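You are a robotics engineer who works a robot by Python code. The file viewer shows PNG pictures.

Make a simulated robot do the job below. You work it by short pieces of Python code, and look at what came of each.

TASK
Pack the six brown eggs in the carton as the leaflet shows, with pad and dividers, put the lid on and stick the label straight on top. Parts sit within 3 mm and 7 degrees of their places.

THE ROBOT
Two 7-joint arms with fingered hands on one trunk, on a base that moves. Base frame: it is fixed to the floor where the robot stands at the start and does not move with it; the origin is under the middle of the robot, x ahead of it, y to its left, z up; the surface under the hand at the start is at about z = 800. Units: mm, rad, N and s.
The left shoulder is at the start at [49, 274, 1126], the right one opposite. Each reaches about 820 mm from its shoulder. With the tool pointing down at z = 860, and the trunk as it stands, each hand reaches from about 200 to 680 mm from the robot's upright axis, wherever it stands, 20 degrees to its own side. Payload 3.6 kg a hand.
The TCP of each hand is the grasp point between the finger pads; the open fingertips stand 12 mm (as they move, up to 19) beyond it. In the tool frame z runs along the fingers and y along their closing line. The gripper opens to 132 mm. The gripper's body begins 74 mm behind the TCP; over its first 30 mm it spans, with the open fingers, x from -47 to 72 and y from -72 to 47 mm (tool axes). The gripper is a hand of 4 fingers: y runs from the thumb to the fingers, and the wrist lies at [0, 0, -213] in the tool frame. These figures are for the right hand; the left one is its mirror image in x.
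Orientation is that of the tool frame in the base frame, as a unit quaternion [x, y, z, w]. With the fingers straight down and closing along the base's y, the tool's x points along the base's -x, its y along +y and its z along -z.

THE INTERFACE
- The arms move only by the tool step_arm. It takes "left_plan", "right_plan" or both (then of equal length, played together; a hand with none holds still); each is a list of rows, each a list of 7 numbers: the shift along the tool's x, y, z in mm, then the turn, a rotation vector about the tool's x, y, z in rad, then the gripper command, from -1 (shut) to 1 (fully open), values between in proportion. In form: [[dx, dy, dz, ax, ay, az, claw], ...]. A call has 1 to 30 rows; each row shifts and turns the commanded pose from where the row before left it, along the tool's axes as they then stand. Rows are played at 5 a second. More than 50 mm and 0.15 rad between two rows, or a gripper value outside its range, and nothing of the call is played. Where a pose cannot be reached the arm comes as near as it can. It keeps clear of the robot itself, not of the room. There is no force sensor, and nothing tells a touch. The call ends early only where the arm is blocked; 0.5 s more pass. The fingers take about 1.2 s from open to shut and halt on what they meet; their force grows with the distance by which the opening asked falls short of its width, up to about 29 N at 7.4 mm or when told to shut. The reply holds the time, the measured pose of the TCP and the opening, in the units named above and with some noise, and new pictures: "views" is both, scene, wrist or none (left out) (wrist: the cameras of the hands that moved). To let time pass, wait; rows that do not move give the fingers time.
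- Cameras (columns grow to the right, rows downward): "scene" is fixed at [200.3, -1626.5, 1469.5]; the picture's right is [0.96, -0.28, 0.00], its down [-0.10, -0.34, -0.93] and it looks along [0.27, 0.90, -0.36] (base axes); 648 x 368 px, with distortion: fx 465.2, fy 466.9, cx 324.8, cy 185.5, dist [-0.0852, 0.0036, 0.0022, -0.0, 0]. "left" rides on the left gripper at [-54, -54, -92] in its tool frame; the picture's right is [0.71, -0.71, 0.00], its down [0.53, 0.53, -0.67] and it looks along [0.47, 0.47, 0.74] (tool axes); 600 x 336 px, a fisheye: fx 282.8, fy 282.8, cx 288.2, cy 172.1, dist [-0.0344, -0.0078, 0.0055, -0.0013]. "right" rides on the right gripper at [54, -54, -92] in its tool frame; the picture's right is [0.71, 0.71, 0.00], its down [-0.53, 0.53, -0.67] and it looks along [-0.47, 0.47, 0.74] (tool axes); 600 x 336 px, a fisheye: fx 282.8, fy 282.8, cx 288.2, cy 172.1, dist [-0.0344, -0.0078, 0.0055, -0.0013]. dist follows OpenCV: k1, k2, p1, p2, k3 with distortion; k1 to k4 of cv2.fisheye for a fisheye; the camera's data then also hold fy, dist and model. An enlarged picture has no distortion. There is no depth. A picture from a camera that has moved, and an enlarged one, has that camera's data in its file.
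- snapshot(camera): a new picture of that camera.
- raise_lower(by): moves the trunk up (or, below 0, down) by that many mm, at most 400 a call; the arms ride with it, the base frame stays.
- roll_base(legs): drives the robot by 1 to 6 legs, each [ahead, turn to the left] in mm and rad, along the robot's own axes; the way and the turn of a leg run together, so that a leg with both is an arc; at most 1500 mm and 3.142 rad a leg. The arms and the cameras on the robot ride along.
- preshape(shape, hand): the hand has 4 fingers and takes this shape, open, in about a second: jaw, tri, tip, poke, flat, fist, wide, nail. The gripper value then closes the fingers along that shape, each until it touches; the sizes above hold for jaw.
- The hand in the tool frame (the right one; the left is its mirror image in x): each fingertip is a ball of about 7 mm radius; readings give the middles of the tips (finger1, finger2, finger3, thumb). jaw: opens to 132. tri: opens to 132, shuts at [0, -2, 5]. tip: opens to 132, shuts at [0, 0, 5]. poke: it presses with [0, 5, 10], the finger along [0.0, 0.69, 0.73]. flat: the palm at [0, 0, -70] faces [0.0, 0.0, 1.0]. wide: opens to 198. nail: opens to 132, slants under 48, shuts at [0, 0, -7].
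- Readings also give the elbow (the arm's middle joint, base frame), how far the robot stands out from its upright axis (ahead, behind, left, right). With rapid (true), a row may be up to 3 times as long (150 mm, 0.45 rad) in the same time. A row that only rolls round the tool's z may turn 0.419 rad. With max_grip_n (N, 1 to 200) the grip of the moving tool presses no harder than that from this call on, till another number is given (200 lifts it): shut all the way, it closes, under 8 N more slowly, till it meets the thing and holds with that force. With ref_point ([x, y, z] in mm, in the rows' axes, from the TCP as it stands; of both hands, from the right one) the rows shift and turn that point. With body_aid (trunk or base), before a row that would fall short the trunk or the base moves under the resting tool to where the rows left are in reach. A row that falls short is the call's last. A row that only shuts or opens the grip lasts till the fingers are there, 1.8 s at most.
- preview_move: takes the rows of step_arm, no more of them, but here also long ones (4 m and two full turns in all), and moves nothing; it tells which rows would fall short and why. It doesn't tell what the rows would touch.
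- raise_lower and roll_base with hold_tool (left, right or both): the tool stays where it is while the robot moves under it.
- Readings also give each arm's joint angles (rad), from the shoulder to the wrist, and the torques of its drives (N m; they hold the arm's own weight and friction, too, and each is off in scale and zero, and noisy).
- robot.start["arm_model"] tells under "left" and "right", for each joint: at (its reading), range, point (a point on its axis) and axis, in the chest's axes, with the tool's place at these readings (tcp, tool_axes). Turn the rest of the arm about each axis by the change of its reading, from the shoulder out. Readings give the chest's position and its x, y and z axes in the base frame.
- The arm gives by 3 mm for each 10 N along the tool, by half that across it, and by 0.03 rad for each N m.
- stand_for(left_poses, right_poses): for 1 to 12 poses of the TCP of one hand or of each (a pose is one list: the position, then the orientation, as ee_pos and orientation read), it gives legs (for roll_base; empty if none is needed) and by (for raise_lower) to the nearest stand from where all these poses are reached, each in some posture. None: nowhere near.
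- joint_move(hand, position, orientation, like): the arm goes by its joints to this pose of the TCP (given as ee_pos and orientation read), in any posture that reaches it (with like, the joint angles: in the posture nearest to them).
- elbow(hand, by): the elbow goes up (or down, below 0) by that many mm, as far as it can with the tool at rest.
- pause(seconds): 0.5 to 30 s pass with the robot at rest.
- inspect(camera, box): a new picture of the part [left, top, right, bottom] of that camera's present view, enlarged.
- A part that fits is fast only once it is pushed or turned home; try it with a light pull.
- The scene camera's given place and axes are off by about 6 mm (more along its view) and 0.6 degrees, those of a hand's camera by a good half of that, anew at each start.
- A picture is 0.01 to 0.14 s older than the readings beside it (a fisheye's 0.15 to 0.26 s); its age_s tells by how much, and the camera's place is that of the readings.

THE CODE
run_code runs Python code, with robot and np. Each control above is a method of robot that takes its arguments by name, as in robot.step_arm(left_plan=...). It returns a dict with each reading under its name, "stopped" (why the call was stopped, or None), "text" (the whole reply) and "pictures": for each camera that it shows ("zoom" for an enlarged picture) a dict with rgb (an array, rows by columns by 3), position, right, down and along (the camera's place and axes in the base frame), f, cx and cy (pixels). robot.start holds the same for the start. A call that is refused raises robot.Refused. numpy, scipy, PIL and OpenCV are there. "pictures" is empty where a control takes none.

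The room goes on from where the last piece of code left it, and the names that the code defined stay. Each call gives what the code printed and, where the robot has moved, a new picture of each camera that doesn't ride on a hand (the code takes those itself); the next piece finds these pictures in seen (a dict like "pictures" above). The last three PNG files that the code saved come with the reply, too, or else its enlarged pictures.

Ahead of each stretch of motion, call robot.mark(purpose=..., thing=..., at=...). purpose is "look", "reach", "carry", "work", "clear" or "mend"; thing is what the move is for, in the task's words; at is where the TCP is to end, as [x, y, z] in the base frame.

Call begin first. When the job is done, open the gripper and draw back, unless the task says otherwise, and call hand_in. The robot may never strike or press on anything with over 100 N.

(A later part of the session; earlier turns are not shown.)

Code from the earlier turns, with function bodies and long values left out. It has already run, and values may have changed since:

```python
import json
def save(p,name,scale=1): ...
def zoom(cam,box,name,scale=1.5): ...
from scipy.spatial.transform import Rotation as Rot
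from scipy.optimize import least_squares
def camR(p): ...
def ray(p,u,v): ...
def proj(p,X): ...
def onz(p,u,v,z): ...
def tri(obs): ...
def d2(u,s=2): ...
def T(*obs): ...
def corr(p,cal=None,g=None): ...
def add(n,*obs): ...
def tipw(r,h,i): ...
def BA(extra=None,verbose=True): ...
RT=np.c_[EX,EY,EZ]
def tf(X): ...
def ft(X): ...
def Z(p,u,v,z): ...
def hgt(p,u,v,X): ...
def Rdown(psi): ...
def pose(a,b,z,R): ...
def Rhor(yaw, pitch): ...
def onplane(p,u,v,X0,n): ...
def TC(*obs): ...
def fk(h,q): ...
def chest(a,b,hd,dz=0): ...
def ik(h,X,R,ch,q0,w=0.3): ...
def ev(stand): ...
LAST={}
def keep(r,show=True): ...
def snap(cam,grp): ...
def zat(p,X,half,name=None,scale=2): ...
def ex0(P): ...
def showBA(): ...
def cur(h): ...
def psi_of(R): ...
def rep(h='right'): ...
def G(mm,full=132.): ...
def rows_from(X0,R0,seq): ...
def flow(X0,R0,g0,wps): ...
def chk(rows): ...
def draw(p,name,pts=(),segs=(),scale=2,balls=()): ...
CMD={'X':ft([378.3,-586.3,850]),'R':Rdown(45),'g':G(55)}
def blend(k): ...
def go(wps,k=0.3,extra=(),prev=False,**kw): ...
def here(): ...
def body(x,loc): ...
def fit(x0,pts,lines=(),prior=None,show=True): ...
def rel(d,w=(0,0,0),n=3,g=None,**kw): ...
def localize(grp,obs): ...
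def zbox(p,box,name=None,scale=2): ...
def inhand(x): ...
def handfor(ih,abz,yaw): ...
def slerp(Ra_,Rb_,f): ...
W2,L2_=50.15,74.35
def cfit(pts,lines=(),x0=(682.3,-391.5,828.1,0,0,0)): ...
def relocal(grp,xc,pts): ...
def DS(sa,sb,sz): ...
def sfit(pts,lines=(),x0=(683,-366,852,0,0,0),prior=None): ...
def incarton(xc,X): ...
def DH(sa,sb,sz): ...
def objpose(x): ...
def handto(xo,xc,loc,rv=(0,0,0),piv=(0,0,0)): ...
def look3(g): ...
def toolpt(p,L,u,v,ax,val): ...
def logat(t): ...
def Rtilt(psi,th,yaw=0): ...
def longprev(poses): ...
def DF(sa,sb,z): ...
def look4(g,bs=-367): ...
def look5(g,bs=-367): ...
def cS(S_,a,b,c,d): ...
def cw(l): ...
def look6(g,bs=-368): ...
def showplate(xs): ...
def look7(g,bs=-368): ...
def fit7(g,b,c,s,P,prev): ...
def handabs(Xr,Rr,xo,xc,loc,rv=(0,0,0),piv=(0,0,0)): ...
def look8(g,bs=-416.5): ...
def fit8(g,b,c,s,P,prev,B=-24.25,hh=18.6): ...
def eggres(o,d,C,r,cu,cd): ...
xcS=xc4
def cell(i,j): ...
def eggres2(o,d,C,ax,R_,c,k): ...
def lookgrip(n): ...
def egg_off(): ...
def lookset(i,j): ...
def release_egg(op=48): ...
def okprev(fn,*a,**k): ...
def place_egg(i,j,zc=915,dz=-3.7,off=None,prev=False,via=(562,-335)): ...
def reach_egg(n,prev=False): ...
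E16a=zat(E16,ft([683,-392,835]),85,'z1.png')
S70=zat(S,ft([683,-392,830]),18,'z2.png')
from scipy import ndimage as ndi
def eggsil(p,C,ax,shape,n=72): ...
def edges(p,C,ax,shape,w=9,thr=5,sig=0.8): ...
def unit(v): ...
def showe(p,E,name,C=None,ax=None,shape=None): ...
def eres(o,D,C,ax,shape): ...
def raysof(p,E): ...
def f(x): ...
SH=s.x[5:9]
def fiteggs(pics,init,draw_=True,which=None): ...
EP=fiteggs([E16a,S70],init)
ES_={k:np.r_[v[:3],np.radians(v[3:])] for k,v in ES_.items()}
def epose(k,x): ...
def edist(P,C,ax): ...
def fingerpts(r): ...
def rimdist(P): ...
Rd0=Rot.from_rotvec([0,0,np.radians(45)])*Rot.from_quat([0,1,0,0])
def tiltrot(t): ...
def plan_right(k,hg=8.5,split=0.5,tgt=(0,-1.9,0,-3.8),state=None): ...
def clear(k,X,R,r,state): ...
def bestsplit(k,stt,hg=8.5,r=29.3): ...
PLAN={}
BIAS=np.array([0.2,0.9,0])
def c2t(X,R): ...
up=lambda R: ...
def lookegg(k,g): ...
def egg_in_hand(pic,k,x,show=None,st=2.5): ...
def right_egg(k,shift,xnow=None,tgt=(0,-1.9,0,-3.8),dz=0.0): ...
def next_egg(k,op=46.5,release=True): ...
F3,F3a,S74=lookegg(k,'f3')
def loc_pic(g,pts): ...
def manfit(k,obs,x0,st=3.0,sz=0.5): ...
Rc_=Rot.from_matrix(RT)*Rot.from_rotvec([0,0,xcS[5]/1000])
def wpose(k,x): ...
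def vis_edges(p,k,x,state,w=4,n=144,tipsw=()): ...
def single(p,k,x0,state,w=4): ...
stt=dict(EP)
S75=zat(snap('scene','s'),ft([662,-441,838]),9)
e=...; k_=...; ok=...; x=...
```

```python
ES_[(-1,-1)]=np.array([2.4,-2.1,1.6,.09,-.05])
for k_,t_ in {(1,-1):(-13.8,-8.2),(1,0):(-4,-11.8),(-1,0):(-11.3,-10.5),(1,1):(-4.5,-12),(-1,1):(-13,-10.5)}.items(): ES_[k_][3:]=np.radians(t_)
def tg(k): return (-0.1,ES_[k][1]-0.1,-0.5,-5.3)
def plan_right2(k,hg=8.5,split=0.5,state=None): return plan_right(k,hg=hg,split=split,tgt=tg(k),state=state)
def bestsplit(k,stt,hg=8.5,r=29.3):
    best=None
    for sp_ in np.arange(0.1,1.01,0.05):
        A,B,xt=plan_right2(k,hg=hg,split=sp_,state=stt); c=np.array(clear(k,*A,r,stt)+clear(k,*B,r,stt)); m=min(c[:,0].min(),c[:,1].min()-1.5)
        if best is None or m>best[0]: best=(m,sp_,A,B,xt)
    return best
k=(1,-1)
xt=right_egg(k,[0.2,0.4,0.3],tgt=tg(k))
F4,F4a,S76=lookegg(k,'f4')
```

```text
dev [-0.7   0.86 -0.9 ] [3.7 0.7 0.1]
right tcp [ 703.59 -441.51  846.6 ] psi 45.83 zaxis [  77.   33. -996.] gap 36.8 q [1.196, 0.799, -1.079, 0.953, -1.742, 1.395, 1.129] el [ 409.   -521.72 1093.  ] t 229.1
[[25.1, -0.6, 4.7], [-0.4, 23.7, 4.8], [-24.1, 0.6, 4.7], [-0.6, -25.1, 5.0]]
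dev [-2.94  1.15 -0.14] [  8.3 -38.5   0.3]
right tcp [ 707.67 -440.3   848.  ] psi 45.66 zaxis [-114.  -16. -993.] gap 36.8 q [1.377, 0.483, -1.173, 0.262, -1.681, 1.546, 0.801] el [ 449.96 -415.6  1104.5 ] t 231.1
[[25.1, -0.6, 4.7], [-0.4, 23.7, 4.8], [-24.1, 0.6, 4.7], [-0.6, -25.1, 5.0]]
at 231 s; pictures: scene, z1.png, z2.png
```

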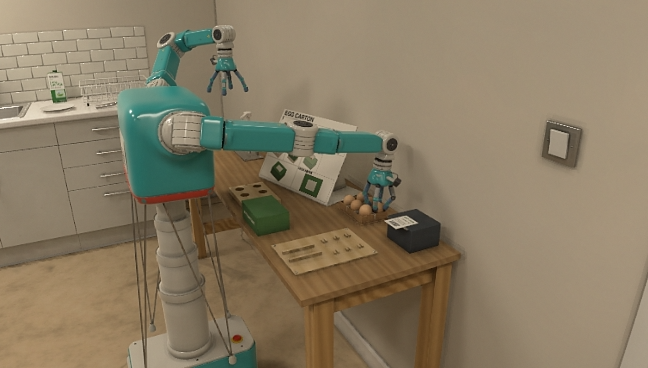

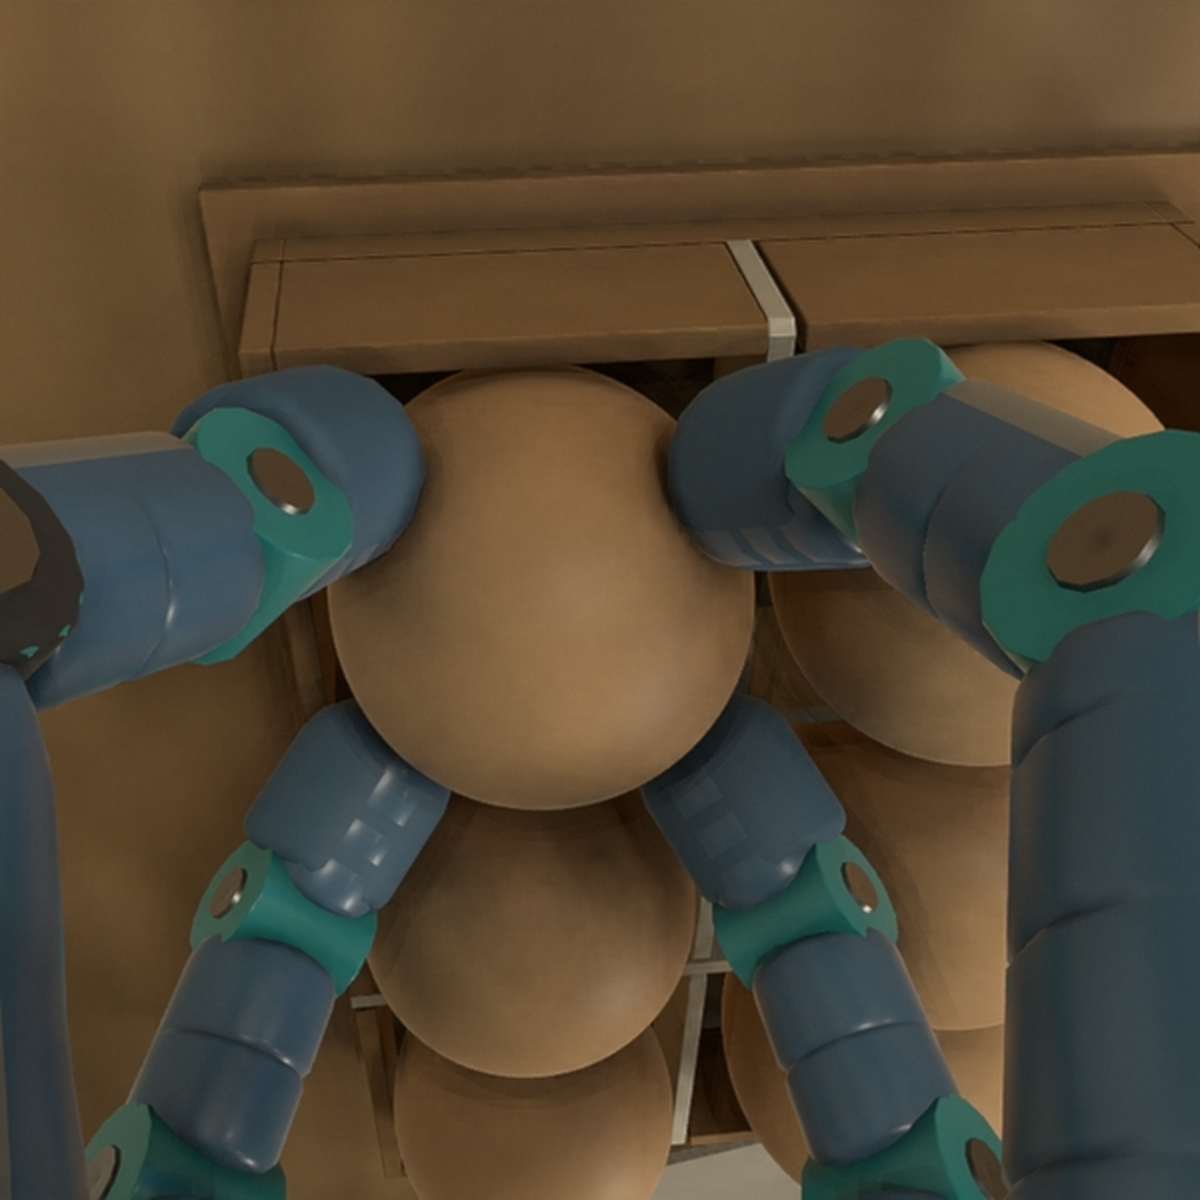

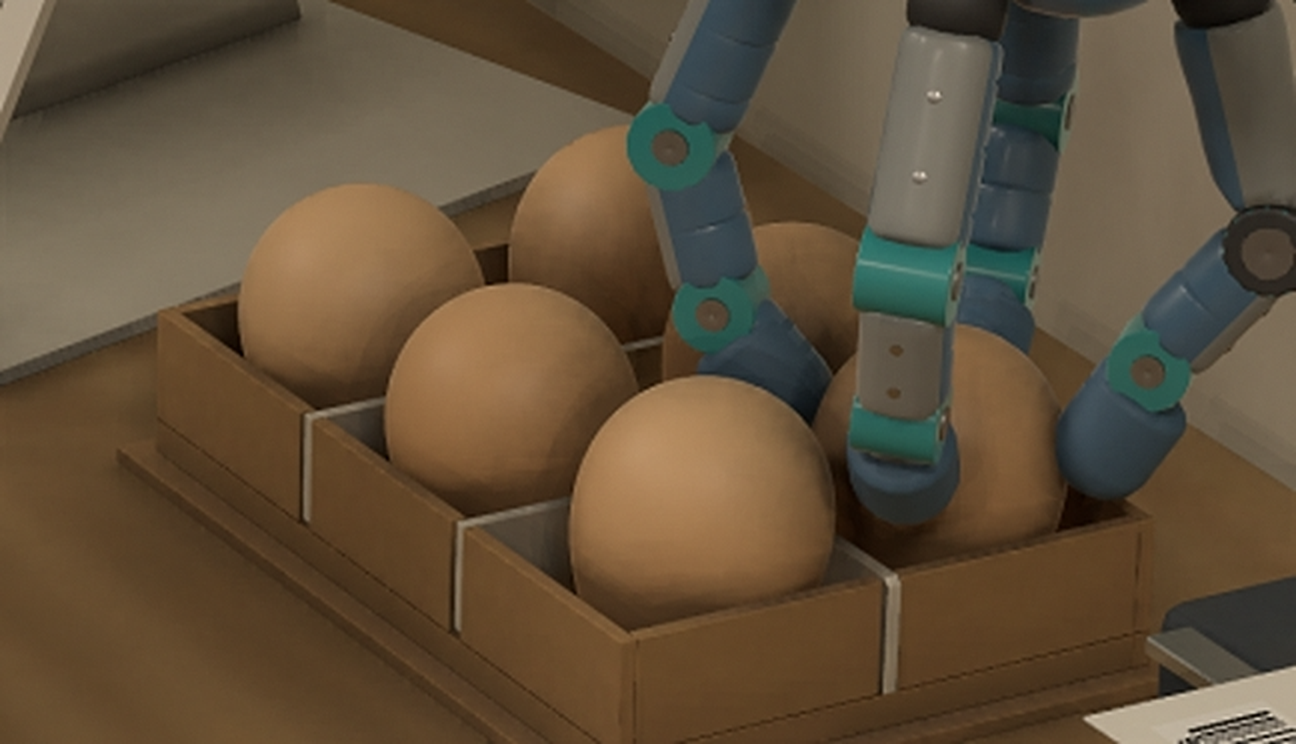

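```python
loc_pic('f4',[(F4a,250,263,[W2,-L2_,-19.8]),(F4a,725,242,[1.7,-L2_,-19.8]),(F4a,759,240,[-1.7,-L2_,-19.8]),(F4a,238,352,[W2,-L2_,0]),(F4a,352,1002,[50.12,24.25,0]),(F4a,679,1142,[0,L2_-1,0])])
def gripfit(p,k,x0,state,show='z1.png',lim=22.6):
    tw=[tipw(LAST,'right',i) for i in (0,3)]; x=np.r_[x0,0]
    for it in range(3):
        C,ax=wpose(k,x[:5]); e=edges(p,C,ax,SH[:3],w=[8,5,3][it],thr=1.2); o,D=raysof(p,e); P=o+(D@(C-o))[:,None]*D; ok=np.ones(len(e),bool)
        Pc=np.array([incarton(xcS,q_) for q_ in P]); oc=incarton(xcS,o); f_=(0-Pc[:,2])/(oc[2]-Pc[:,2]); Q=Pc+f_[:,None]*(oc-Pc)
        ok&=(Pc[:,2]>1.5)|(Q[:,1]-48.5*k[1]>-lim)
        for T_ in tw: ok&=np.linalg.norm(np.cross(D,T_-o),axis=1)>10.5
        s=least_squares(lambda x:np.r_[(eres(o,D[ok],*wpose(k,x),SH)-x[5])/.08,(x[3:5]-x0[3:])/np.radians(4),(x[:2]-x0[:2])/1.5,(x[2]-x0[2])/.7,x[5]/.05],x,loss='cauchy',x_scale=[1,1,1,.05,.05,.1]); x=s.x
    print(k,'off',x[:3].round(2),'tilt',np.degrees(x[3:5]).round(1),'sd',np.degrees(np.sqrt(np.diag(np.linalg.pinv(s.jac.T@s.jac))[3:5])).round(1),'n',ok.sum())
    if show: showe(p,e[ok],show,*wpose(k,x[:5]),SH[:3])
    return x[:5]
x=gripfit(F4a,k,np.array([-.4,-2.2,1.8,-.05,-.09]),ES_)
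```

```text
loc [ 1.3   1.41 -0.01  1.05 -0.83  1.19] [ 0.5 -0.1 -0.6 -0.2 -1.7  0.1 -0.4  0.2  1.5  0.4  0.6  0. ]
(1, -1) off [ 0.08 -1.78  1.5 ] tilt [-2.9 -7.4] sd [0.7 1. ] n 40
at 231 s; pictures: z1.png
```

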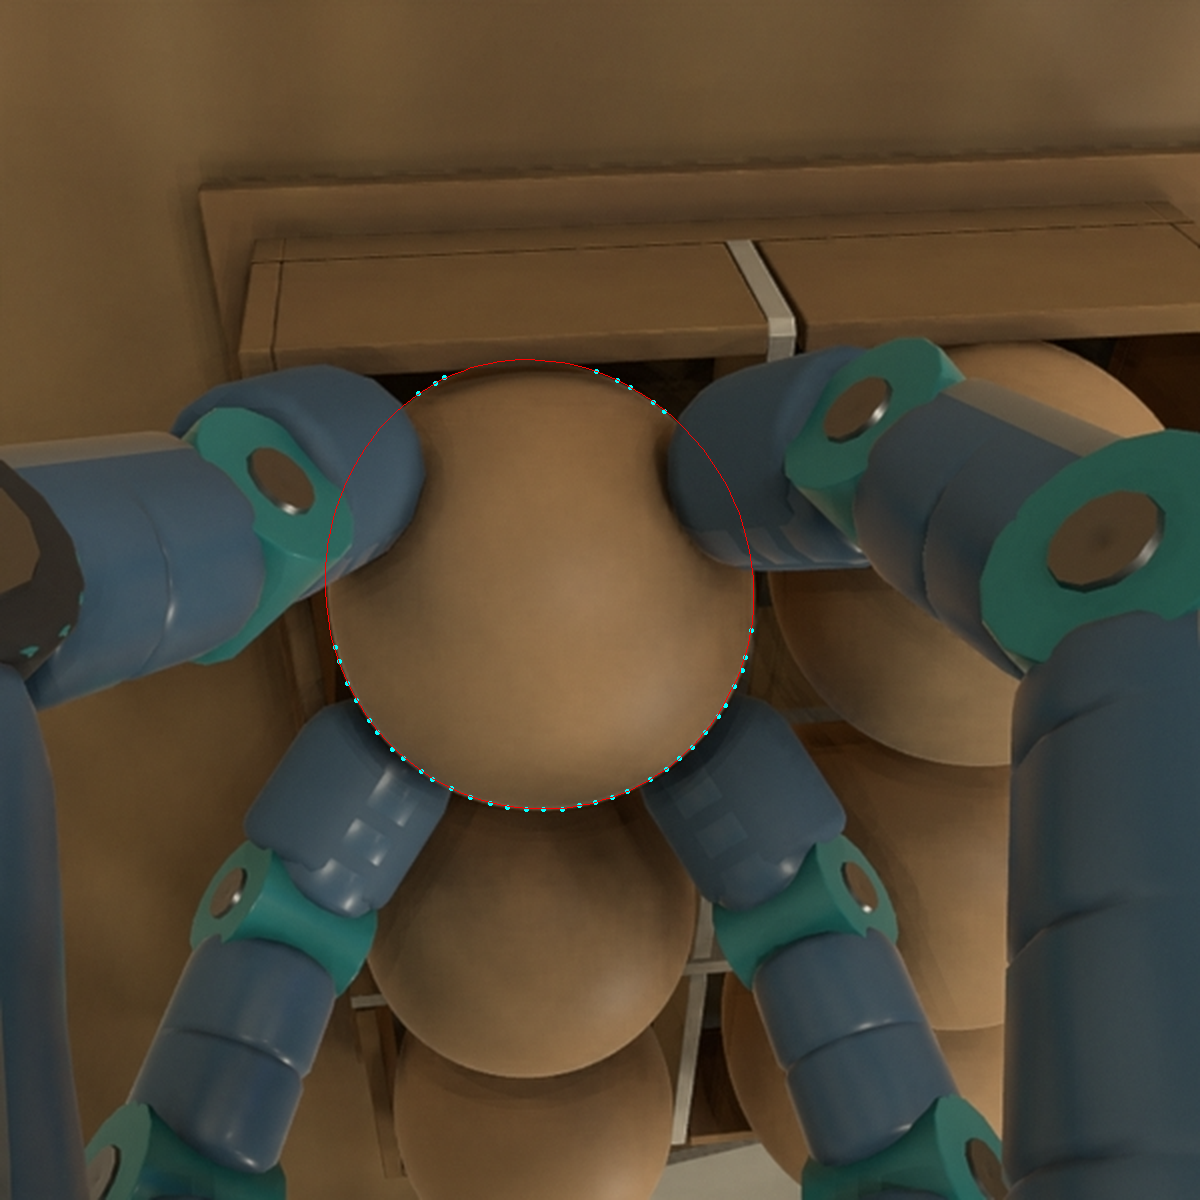

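```python
print(LAST['text'][:1500])
r=robot.preview_move(right_plan=[[0,0,0,0,0,0,-1]]); print(r['text']); print([np.round(tipw(LAST,'right',i),1) for i in range(4)])
t=np.array(LAST['right_fingertips']); print([np.round(CMD['X']+CMD['R'].apply(t[i]),1) for i in range(4)])
```

```text
t: 231.1
left_ee_pos: [361.3, 266.7, 1159.9]
left_orientation: [0.991, -0.133, -0.001, 0.002]
left_finger_gap: 132.0
left_shape: jaw
left_fingertips: [[-73.1, -0.1, 5.2], [0.5, 73.0, 5.0], [73.1, -0.2, 5.1], [0.7, -73.6, 4.1]]
left_joint angles: [2.224, 1.573, -1.566, 2.155, -0.895, 1.696, 2.166]
left_joint torques: [7.12, -2.66, 4.57, -1.47, -0.05, -0.08, 0.06]
left_elbow: [155.3, 470.2, 1320.8]
right_ee_pos: [773.1, -311.4, 848.0]
right_orientation: [-0.467, 0.882, 0.01, -0.057]
right_finger_gap: 36.8
right_shape: jaw
right_fingertips: [[25.1, -0.6, 4.7], [-0.4, 23.7, 4.8], [-24.1, 0.6, 4.7], [-0.6, -25.1, 5.0]]
right_joint angles: [1.377, 0.483, -1.173, 0.262, -1.681, 1.546, 0.801]
right_joint torques: [19.09, 5.57, 1.4, 0.01, -0.06, 0.22, 0.0]
right_elbow: [515.0, -331.6, 1104.5]
right joints allow a turn about the tool's z of: [2.269, -3.84]
trunk travel left (down, up): [-414.0, 262.0]
robot x, y, heading: [110.9, -75.8, 0.175]
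stands out: [681.0, 258.0, 600.0, 450.0]
chest position: [115.4, -75.8, 1135.8]
chest axes: [[0.9844, 0.1725, -0.0338], [-0.1726, 0.985, -0.0001], [0.0332, 0.0059, 0.9994]]
every row is in reach
right fingertips at the last pose, as now bent (base frame): [[759.0, -333.0, 845.0], [754.0, -298.0, 845.0], [787.0, -292.0, 841.0], [794.0, -326.0, 841.0]]
[array([ 759.1, -332.6,  845.6]), array([ 753.3, -297.9,  844.9]), array([ 785.5, -291.3,  841.2]), array([ 793.5, -325.2,  841.2])]
[array([ 762.1, -333.3,  846.6]), array([ 756.3, -298.6,  845.5]), array([ 788.4, -292.1,  840.6]), array([ 796.4, -326. ,  840.8])]
at 231 s; pictures: scene
```

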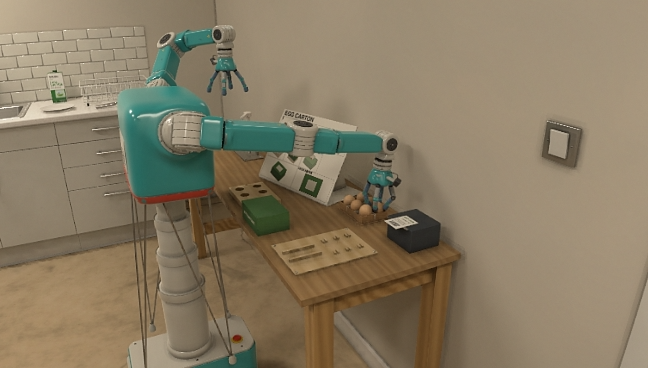

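```python
import re
def synccmd(n=10,back=(-30,0,15),apply=True,seed=0):
    """estimate the controller's commanded pose from previews of random in-reach rows"""
    rs=np.random.RandomState(seed); t=np.array(LAST['right_fingertips']); obs=[]
    for i in range(n):
        d=CMD['R'].inv().apply(ft(np.array(back)+rs.uniform(-5,5,3))); w=rs.uniform(-.02,.02,3)
        tx=robot.preview_move(right_plan=[list(map(float,np.r_[d,w,CMD['g']]))])['text']
        if 'every row' not in tx: continue
        P=np.array(json.loads(re.search(r'\[\[.*\]\]',tx).group(0))); obs.append((d,w,P))
    def f(x):
        X=CMD['X']+x[:3]; R=Rot.from_rotvec(x[3:]/1000)*CMD['R']
        return np.concatenate([(X+R.apply(d)+(R*Rot.from_rotvec(w)).apply(t)-P).ravel() for d,w,P in obs])
    s=least_squares(f,np.zeros(6)); print('controller - CMD',tf(s.x[:3]).round(2),tf(s.x[3:]).round(1),'rms',s.fun.std().round(2),len(obs))
    if apply: CMD['X']=CMD['X']+s.x[:3]; CMD['R']=Rot.from_rotvec(s.x[3:]/1000)*CMD['R']
    return s.x
_=synccmd(n=16,apply=False)
```

```text
controller - CMD [-2.47  0.04 -0.12] [  4.8 -40.5 -14.3] rms 0.35 16
at 231 s; pictures: scene
```

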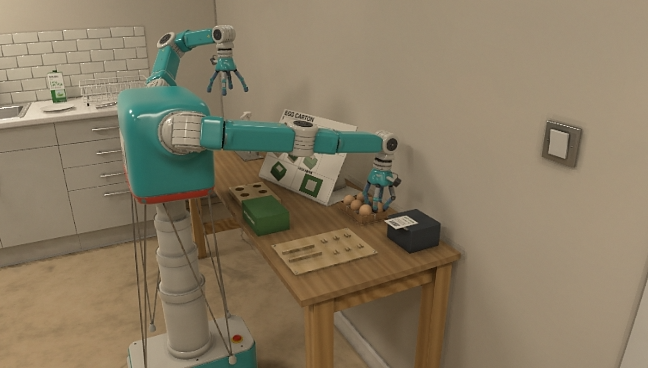

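```python
blend(1.0)
def turn_more(x,tgt,dz=0.0,n=3):
    H=here(); R_=CMD['R']; xt=np.array([tgt[0],tgt[1],1.85,*np.radians(tgt[2:])]); dth=xt[3:]-x[3:]; e=unit([x[3],x[4],1])
    Ct=H-13.5*up(R_)-4.8*tf(Rc_.apply(e)); dR=Rc_*tiltrot(dth)*Rc_.inv(); X1=Ct+tf(Rc_.apply([xt[0]-x[0],xt[1]-x[1],dz]))+tf(dR.apply(ft(H-Ct)))
    robot.mark(purpose='mend',thing='egg',at=list(map(float,ft(X1))))
    go([(X1,dR*R_,-1,n)],k=0,extra=[-1]); return xt
xt=turn_more(x,(-0.8,-2.3,-2.0,-4.4),dz=0.0)
F5,F5a,S77=lookegg(k,'f5')
```

```text
dev [-0.45  0.56 -0.27] [-0.4  1.3 -0.6]
right tcp [ 706.62 -439.3   847.7 ] psi 45.46 zaxis [-131.  -69. -989.] gap 36.9 q [1.393, 0.449, -1.197, 0.225, -1.712, 1.56, 0.808] el [ 446.67 -405.99 1106.3 ] t 232.5
at 232 s; pictures: scene, z1.png, z2.png
```

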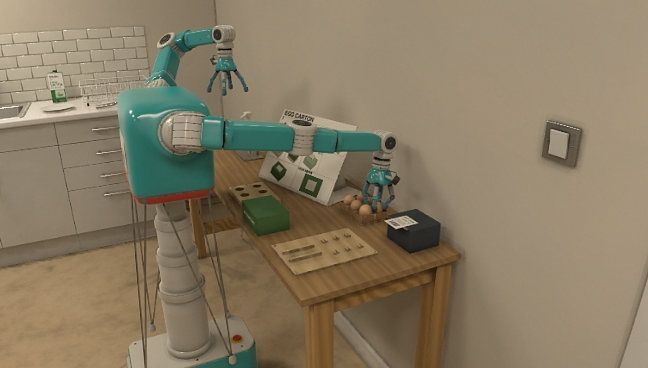

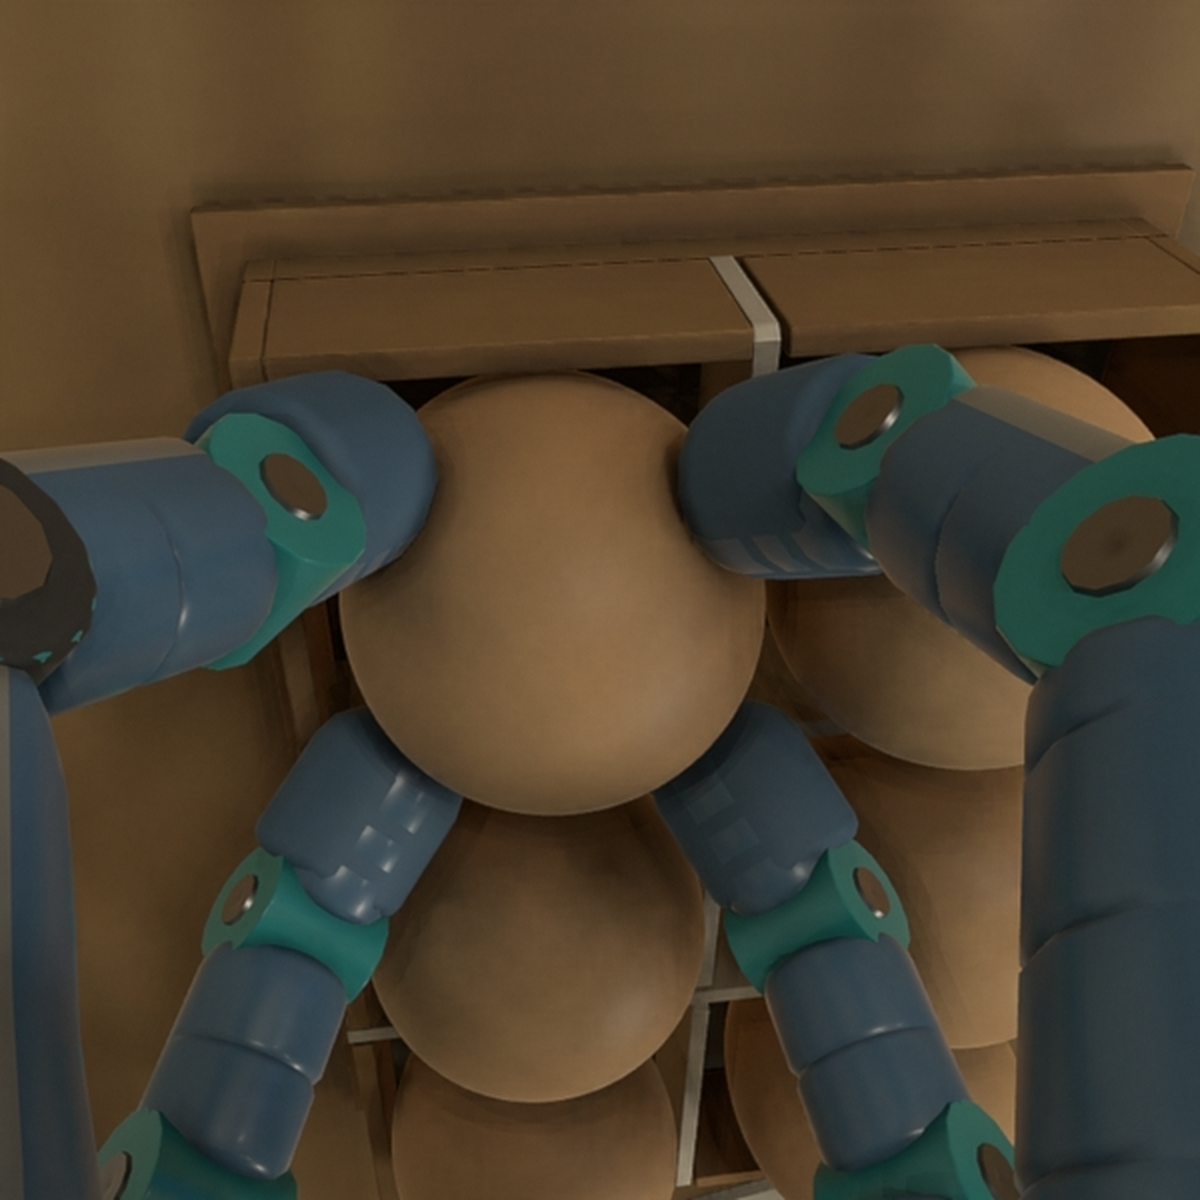

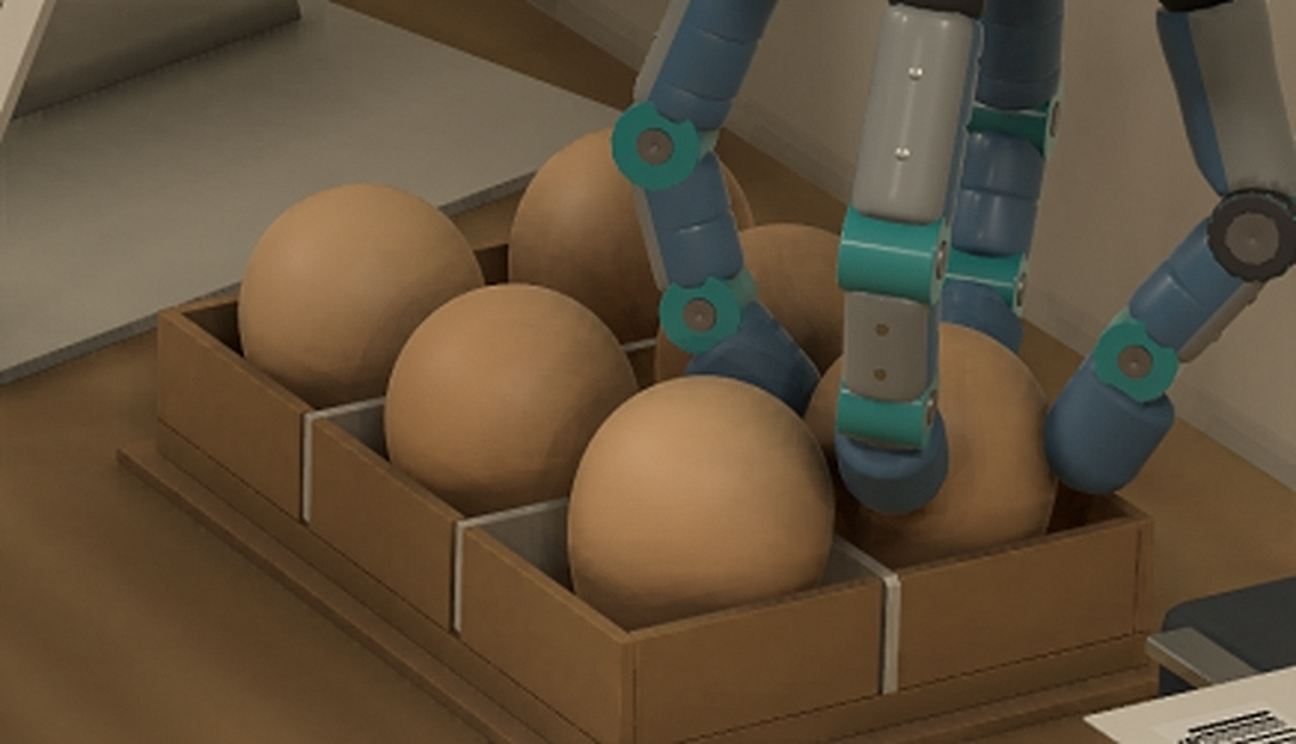

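```python
loc_pic('f5',[(F5a,242,283,[W2,-L2_,-19.8]),(F5a,708,258,[1.7,-L2_,-19.8]),(F5a,742,256,[-1.7,-L2_,-19.8]),(F5a,228,362,[W2,-L2_,0]),(F5a,349,1038,[50.12,24.25,0]),(F5a,684,1184,[0,L2_-1,0]),(F5a,1164,234,[-W2,-L2_,-19.8])])
x=gripfit(F5a,k,np.array([-.8,-2.0,1.8,-.035,-.08]),ES_)
```

```text
loc [ 0.18  0.48 -0.25 -0.25 -0.14  1.67] [-0.1  0.  -0.8  0.3 -2.1  0.5 -0.4 -0.2  1.6 -0.5  1.2 -0.8  1.2  0.3]
(1, -1) off [-1.93 -2.33  1.81] tilt [-2.3 -4.6] sd [0.6 0.9] n 41
at 232 s; pictures: z1.png
```

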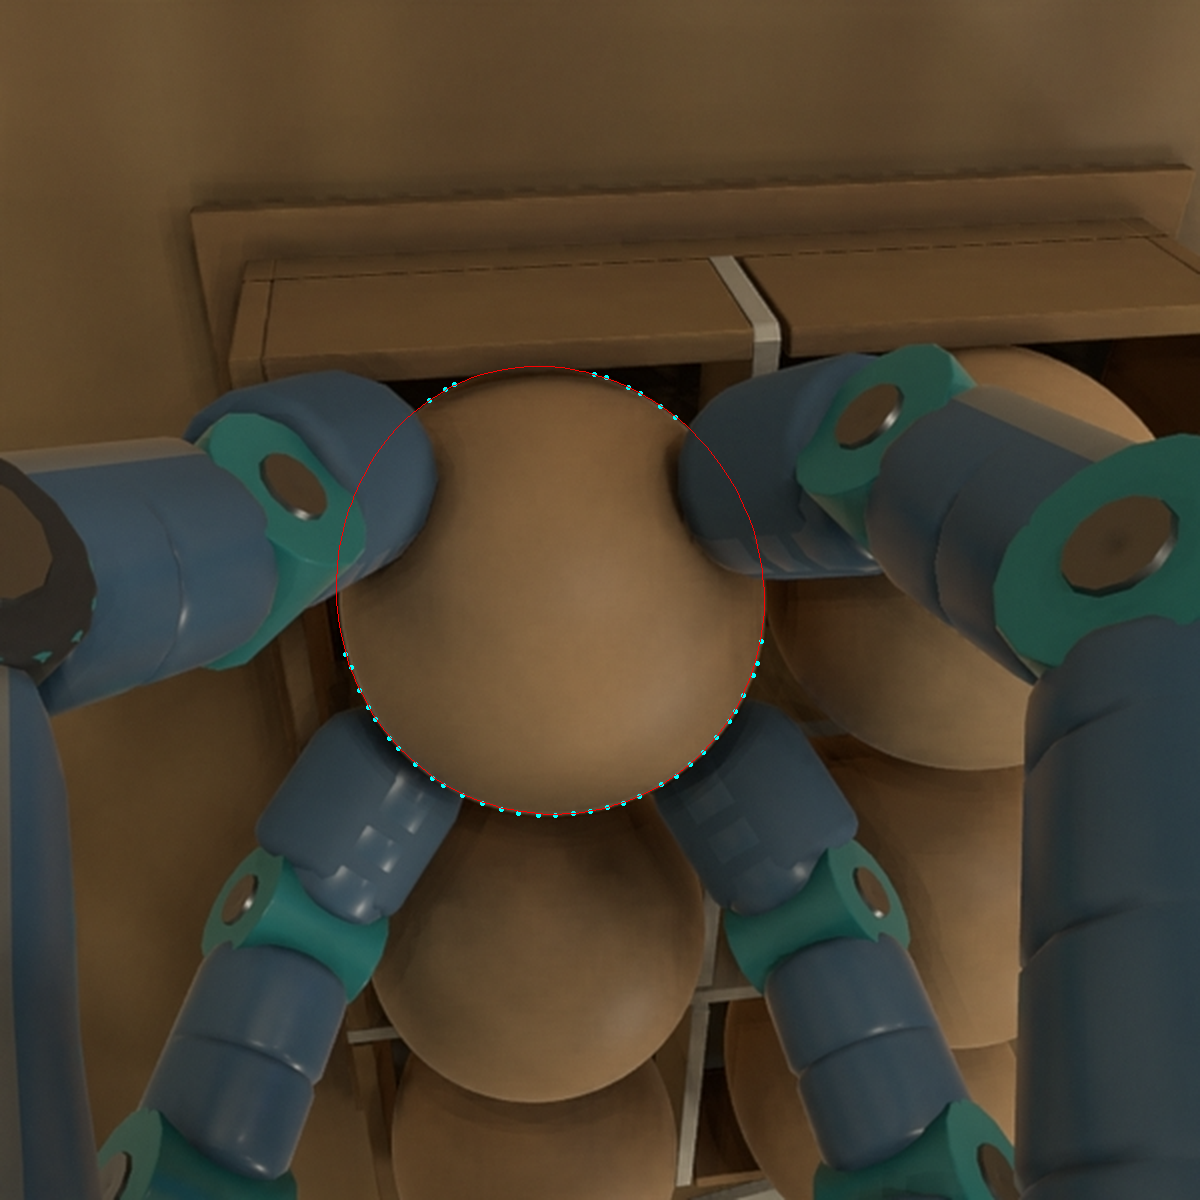

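```python
ES_[k]=x
k=(1,0)
x=manfit(k,[(F5a,705,935),(F5a,540,1102),(F5a,660,1050),(F5a,420,1050),(S77,655,372),(S77,785,223)],ES_[k],st=1.0)
x[3]=ES_[k][3]+(x[0]-ES_[k][0])/27.7; ES_[k]=x; print(np.degrees(x[3:]))
m,sp_,A,B,xt=bestsplit(k,ES_); print(m,sp_,np.degrees(-A[1].apply([0,0,1])[:2]).round(1),np.degrees(-B[1].apply([0,0,1])[:2]).round(1)); PLAN[k]=(A,B,xt)
print(clear((1,-1),incarton(xcS,CMD['X'])-BIAS,Rc_.inv()*CMD['R'],29,ES_))
```

```text
(1, 0) off [ 0.61 -2.58  1.21] tilt [ -3.9 -12. ] [-0.34 -0.05  0.03 -0.33  0.04  0.22]
[ -6.49 -11.95]
0.5 0.1 [-0.6 -0.7] [5.4 6. ]
[(3.4, 11.5), (4.8, 8.7), (3.2, 3.9), (38.7, 6.2)]
at 232 s; pictures: none, as the robot has not moved
```

```python
def plan3(k,stt,hg=9.0,r=29.3):
    best=None; x=stt[k]; C,e=epose(k,x); U=C+4.8*e; t_=tg(k); xt=np.array([t_[0],t_[1],1.85,*np.radians(t_[2:])]); dth=xt[3:]-x[3:]; dR=tiltrot(dth); C1,e1=epose(k,xt)
    for yw in (-9,-4.5,0,4.5,9):
      for sa in np.arange(0,1.01,0.2):
        for sb in np.arange(0,1.01,0.25):
            R0=tiltrot(-dth*[sa,sb])*Rot.from_rotvec([0,0,np.radians(yw)])*Rd0; X0=U-(hg+5)*R0.apply([0,0,1]); R1=dR*R0; X1=C1+dR.apply(X0-C)
            W=cw(X1-213*R1.apply([0,0,1]))
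            if np.linalg.norm(W-[144,-354,1165])>598: continue
            c=np.array(clear(k,X0,R0,r,stt)+clear(k,X1,R1,r,stt)); m=min(c[:,0].min(),c[:,1].min()-1.5,3.0)-0.02*abs(yw)-0.3*abs(sa-.5)-.3*abs(sb-.5)
            if best is None or m>best[0]: best=(m,(yw,sa,sb),(X0,R0),(X1,R1),xt,c)
    print(k,'clear %.1f'%best[0],best[1],best[5].T); PLAN[k]=best[2:5]
plan3(k,ES_)
```

```text
(1, 0) clear 1.5 (-4.5, np.float64(0.0), np.float64(0.0)) [[ 1.9  4.6  8.8  5.6  9.   2.9  7.6  7.5]
 [ 7.4  7.9  7.4  7.4 12.6  7.6  3.5  8.6]]
at 232 s; pictures: none, as the robot has not moved
```

```python
next_egg(k,op=46)
F6,F6a,S78=lookegg(k,'f6')
```

```text
dev [-0.4   0.24 -0.17] [-0.4  1.3 -0.6]
right tcp [ 706.67 -439.62  847.8 ] psi 45.46 zaxis [-131.  -69. -989.] gap 44.1 q [1.393, 0.45, -1.196, 0.225, -1.712, 1.56, 0.808] el [ 446.67 -405.99 1106.3 ] t 233.9
radii [28.5  28.91 29.21 28.81]
dev [ 1.45 -0.62  1.22] [ 1.4  2.5 -2.9]
right tcp [ 709.24 -394.89  849.2 ] psi 41.23 zaxis [   -2.     1. -1000.] gap 45.1 q [1.33, 0.668, -1.25, 0.798, -1.627, 1.433, 1.229] el [ 431.59 -473.4  1106.8 ] t 236.4
[[30.2, -0.9, 5.1], [0.6, 28.9, 6.5], [-29.2, 0.7, 4.5], [-0.1, -30.2, 4.8]]
at 236 s; pictures: scene, z1.png, z2.png
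```

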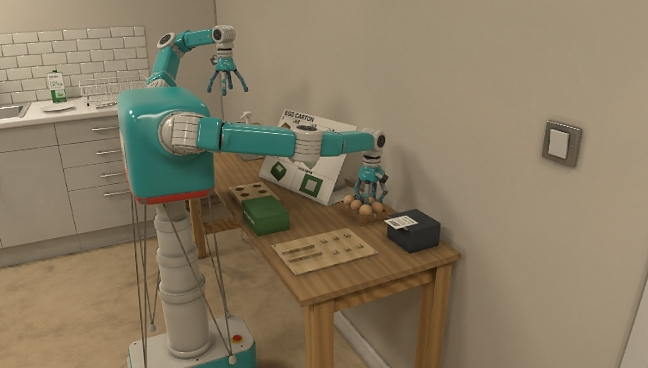

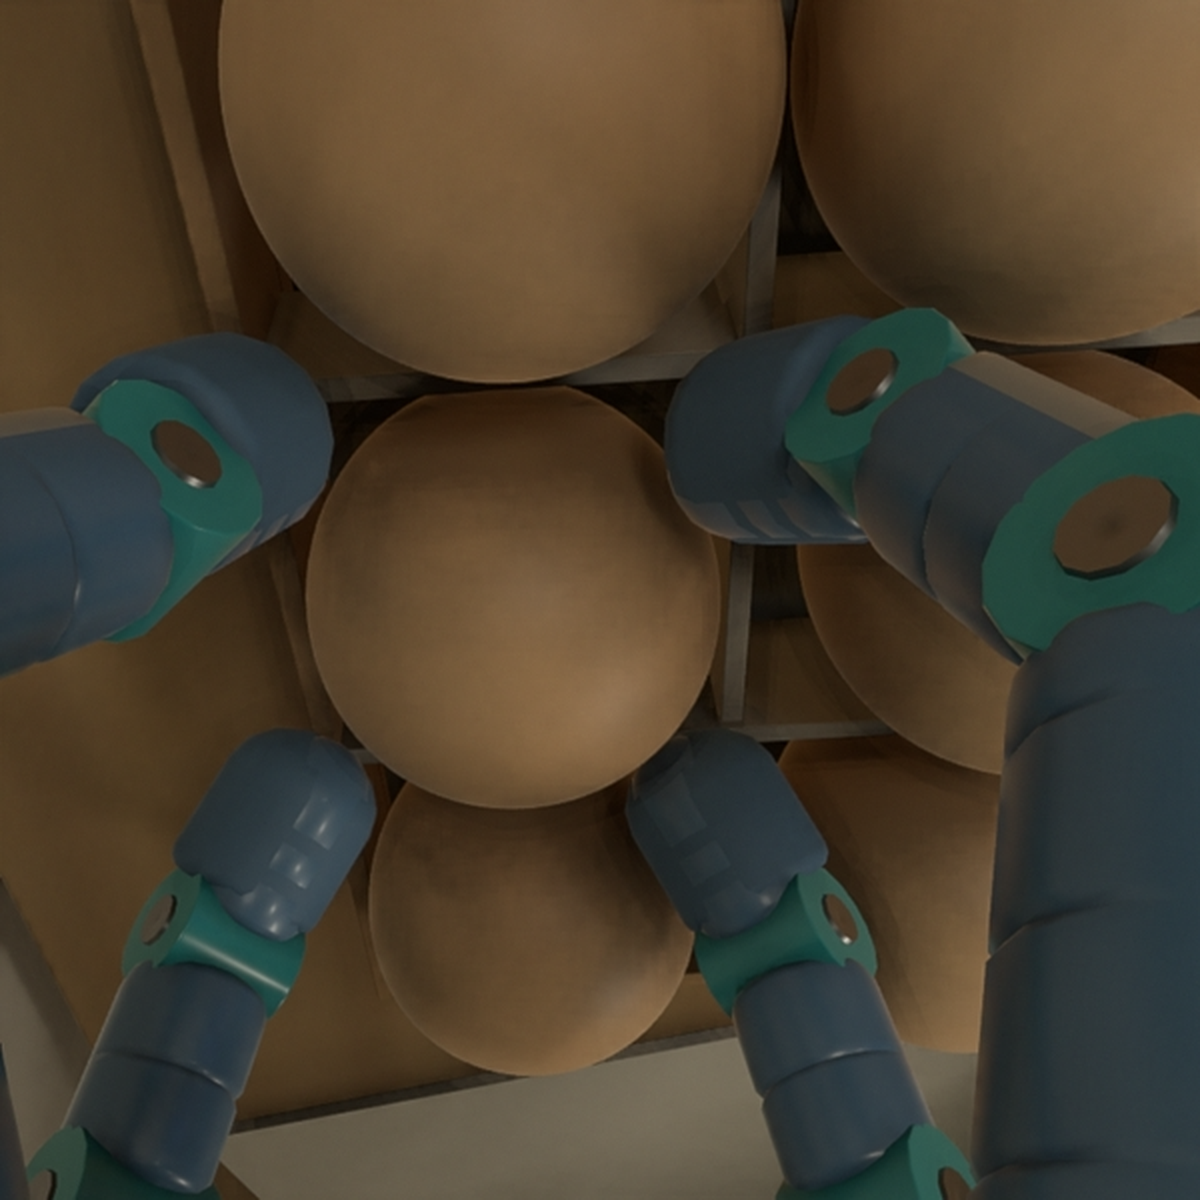

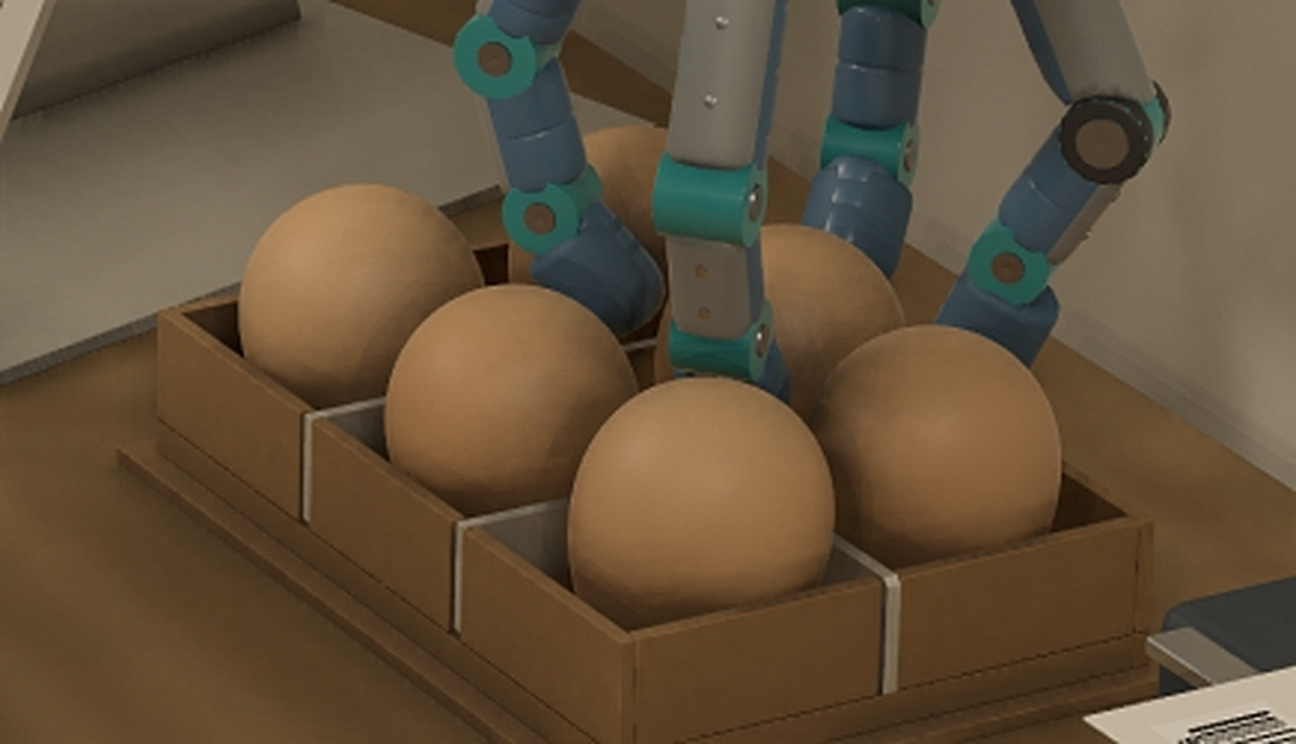

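```python
t_=tg(k)
xt=right_egg(k,[-1.1,0.1,-0.4],tgt=(t_[0],t_[1],-0.3,-4.8))
F7,F7a,S79=lookegg(k,'f7')
```

```text
dev [ 0.69  0.02 -0.45] [-1.   1.2  0.6]
right tcp [ 707.81 -394.33  847.5 ] psi 41.39 zaxis [   -2.    -1. -1000.] gap 33.1 q [1.328, 0.67, -1.25, 0.806, -1.627, 1.433, 1.234] el [ 434.27 -475.49 1102.8 ] t 237.7
[[24.5, -0.1, 4.9], [-0.1, 23.5, 6.0], [-23.4, 0.1, 5.1], [-0.9, -22.9, 6.3]]
dev [0.27 0.13 0.9 ] [-0.6  3.2 -0.5]
right tcp [ 708.62 -392.04  849.2 ] psi 41.43 zaxis [-110. -126. -986.] gap 32.9 q [1.407, 0.471, -1.318, 0.466, -1.658, 1.548, 1.115] el [ 449.6  -411.27 1106.3 ] t 239.3
[[24.5, -0.1, 4.9], [-0.1, 23.5, 6.0], [-23.4, 0.1, 5.1], [-0.9, -22.9, 6.3]]
at 239 s; pictures: scene, z1.png, z2.png
```

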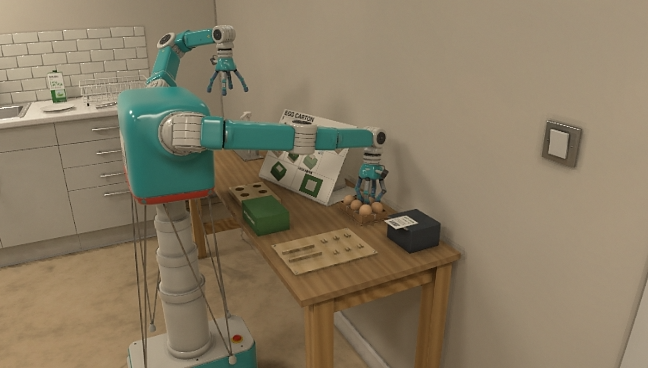

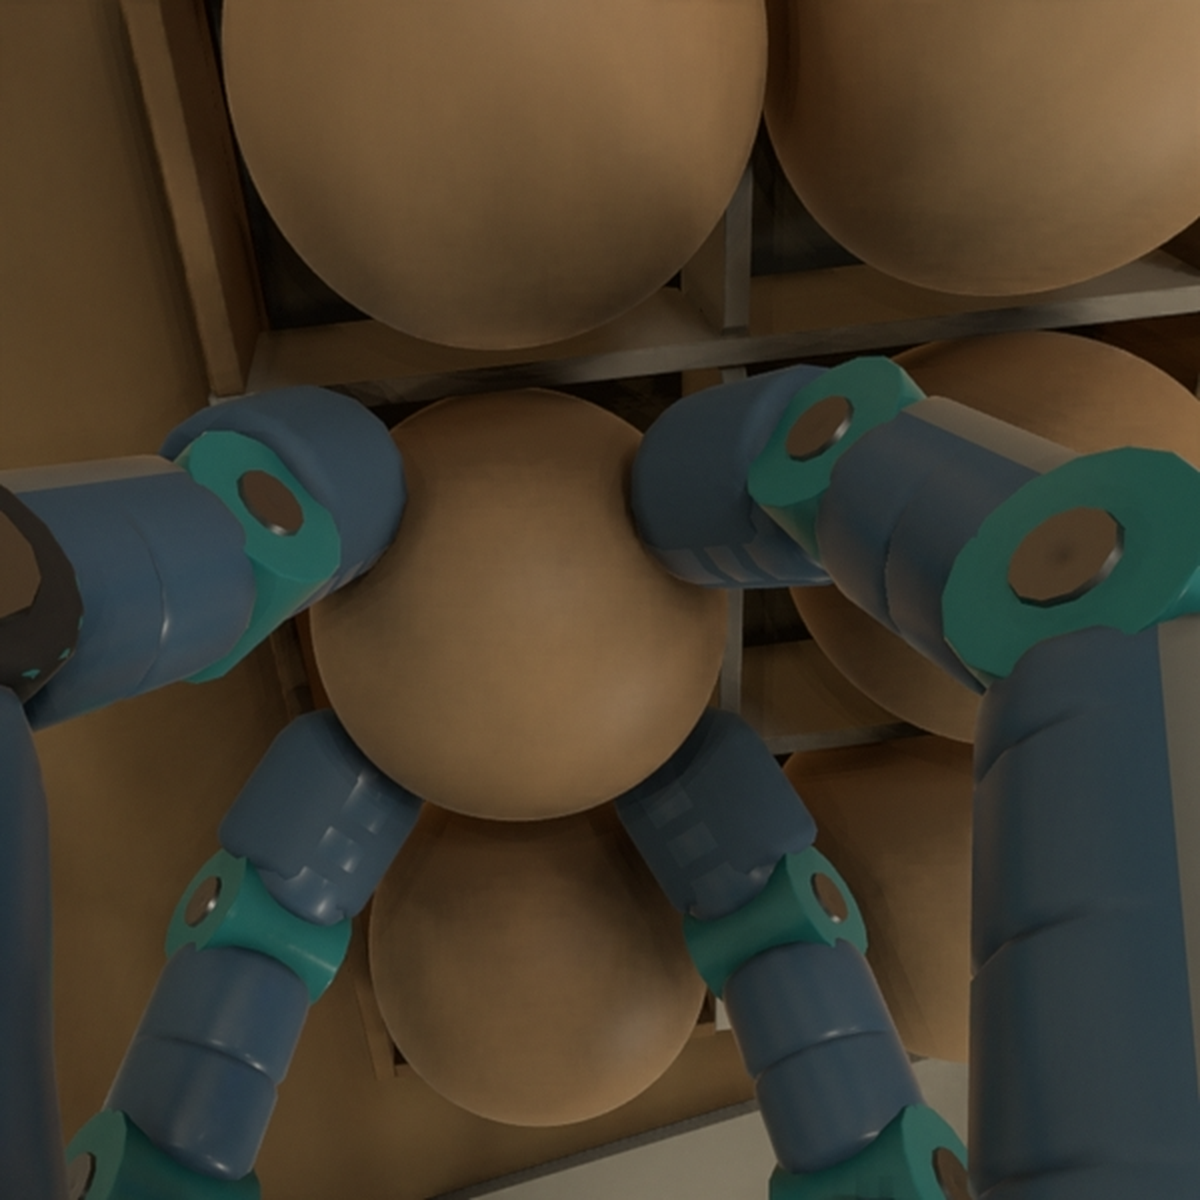

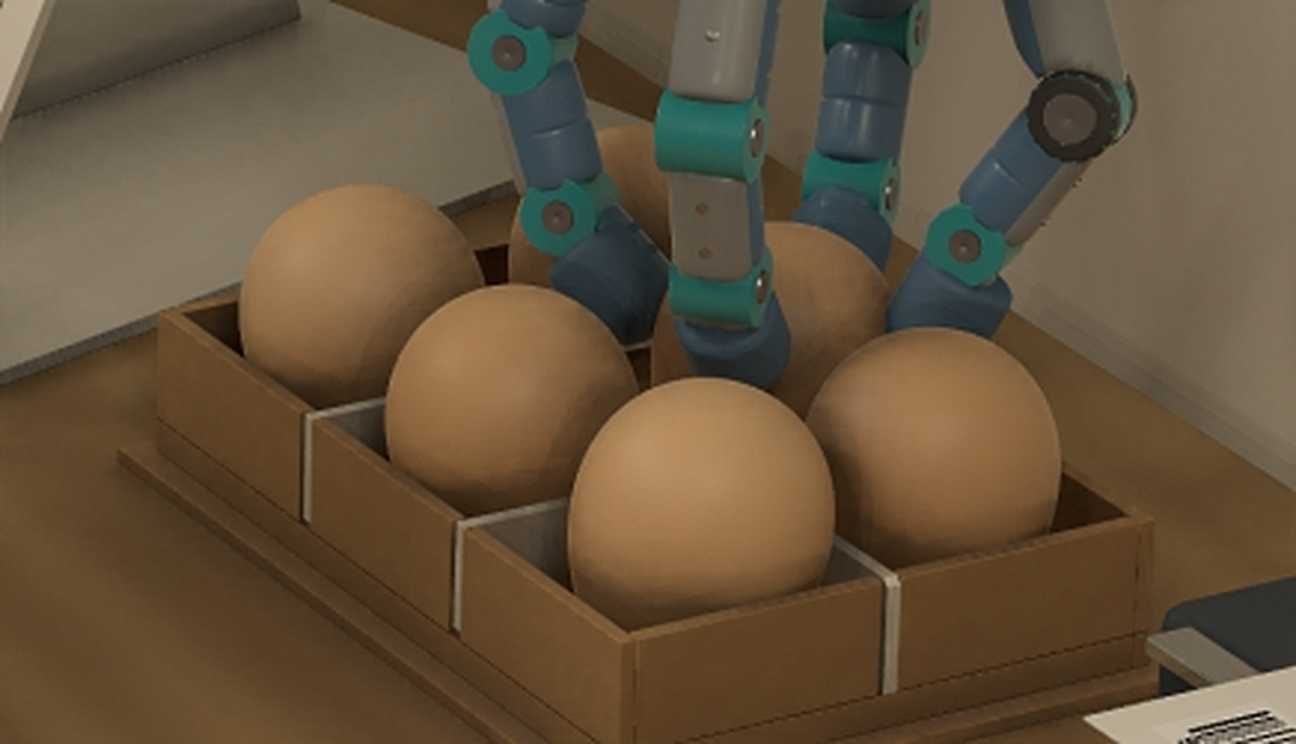

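```python
loc_pic('f7',[(F7a,210,396,[W2,-24.25-1.7,0]),(F7a,243,391,[W2-3,-24.25-1.7,0]),(F7a,380,1080,[W2,L2_,0]),(F7a,734,349,[0,-24.5,0]),(F7a,724,1030,[0,L2_-1,0])])
x=gripfit(F7a,k,xt,ES_,lim=22.9)
```

```text
loc [ 0.21 -0.72 -0.25 -1.03 -0.44  0.07] [ 0.2 -0.1 -0.4  0.5 -2.5  0.   0.3 -0.2  1.  -1.6]
(1, 0) off [-0.49 -2.67  1.89] tilt [-0.3 -7.6] sd [0.9 1.2] n 41
at 239 s; pictures: z1.png
```

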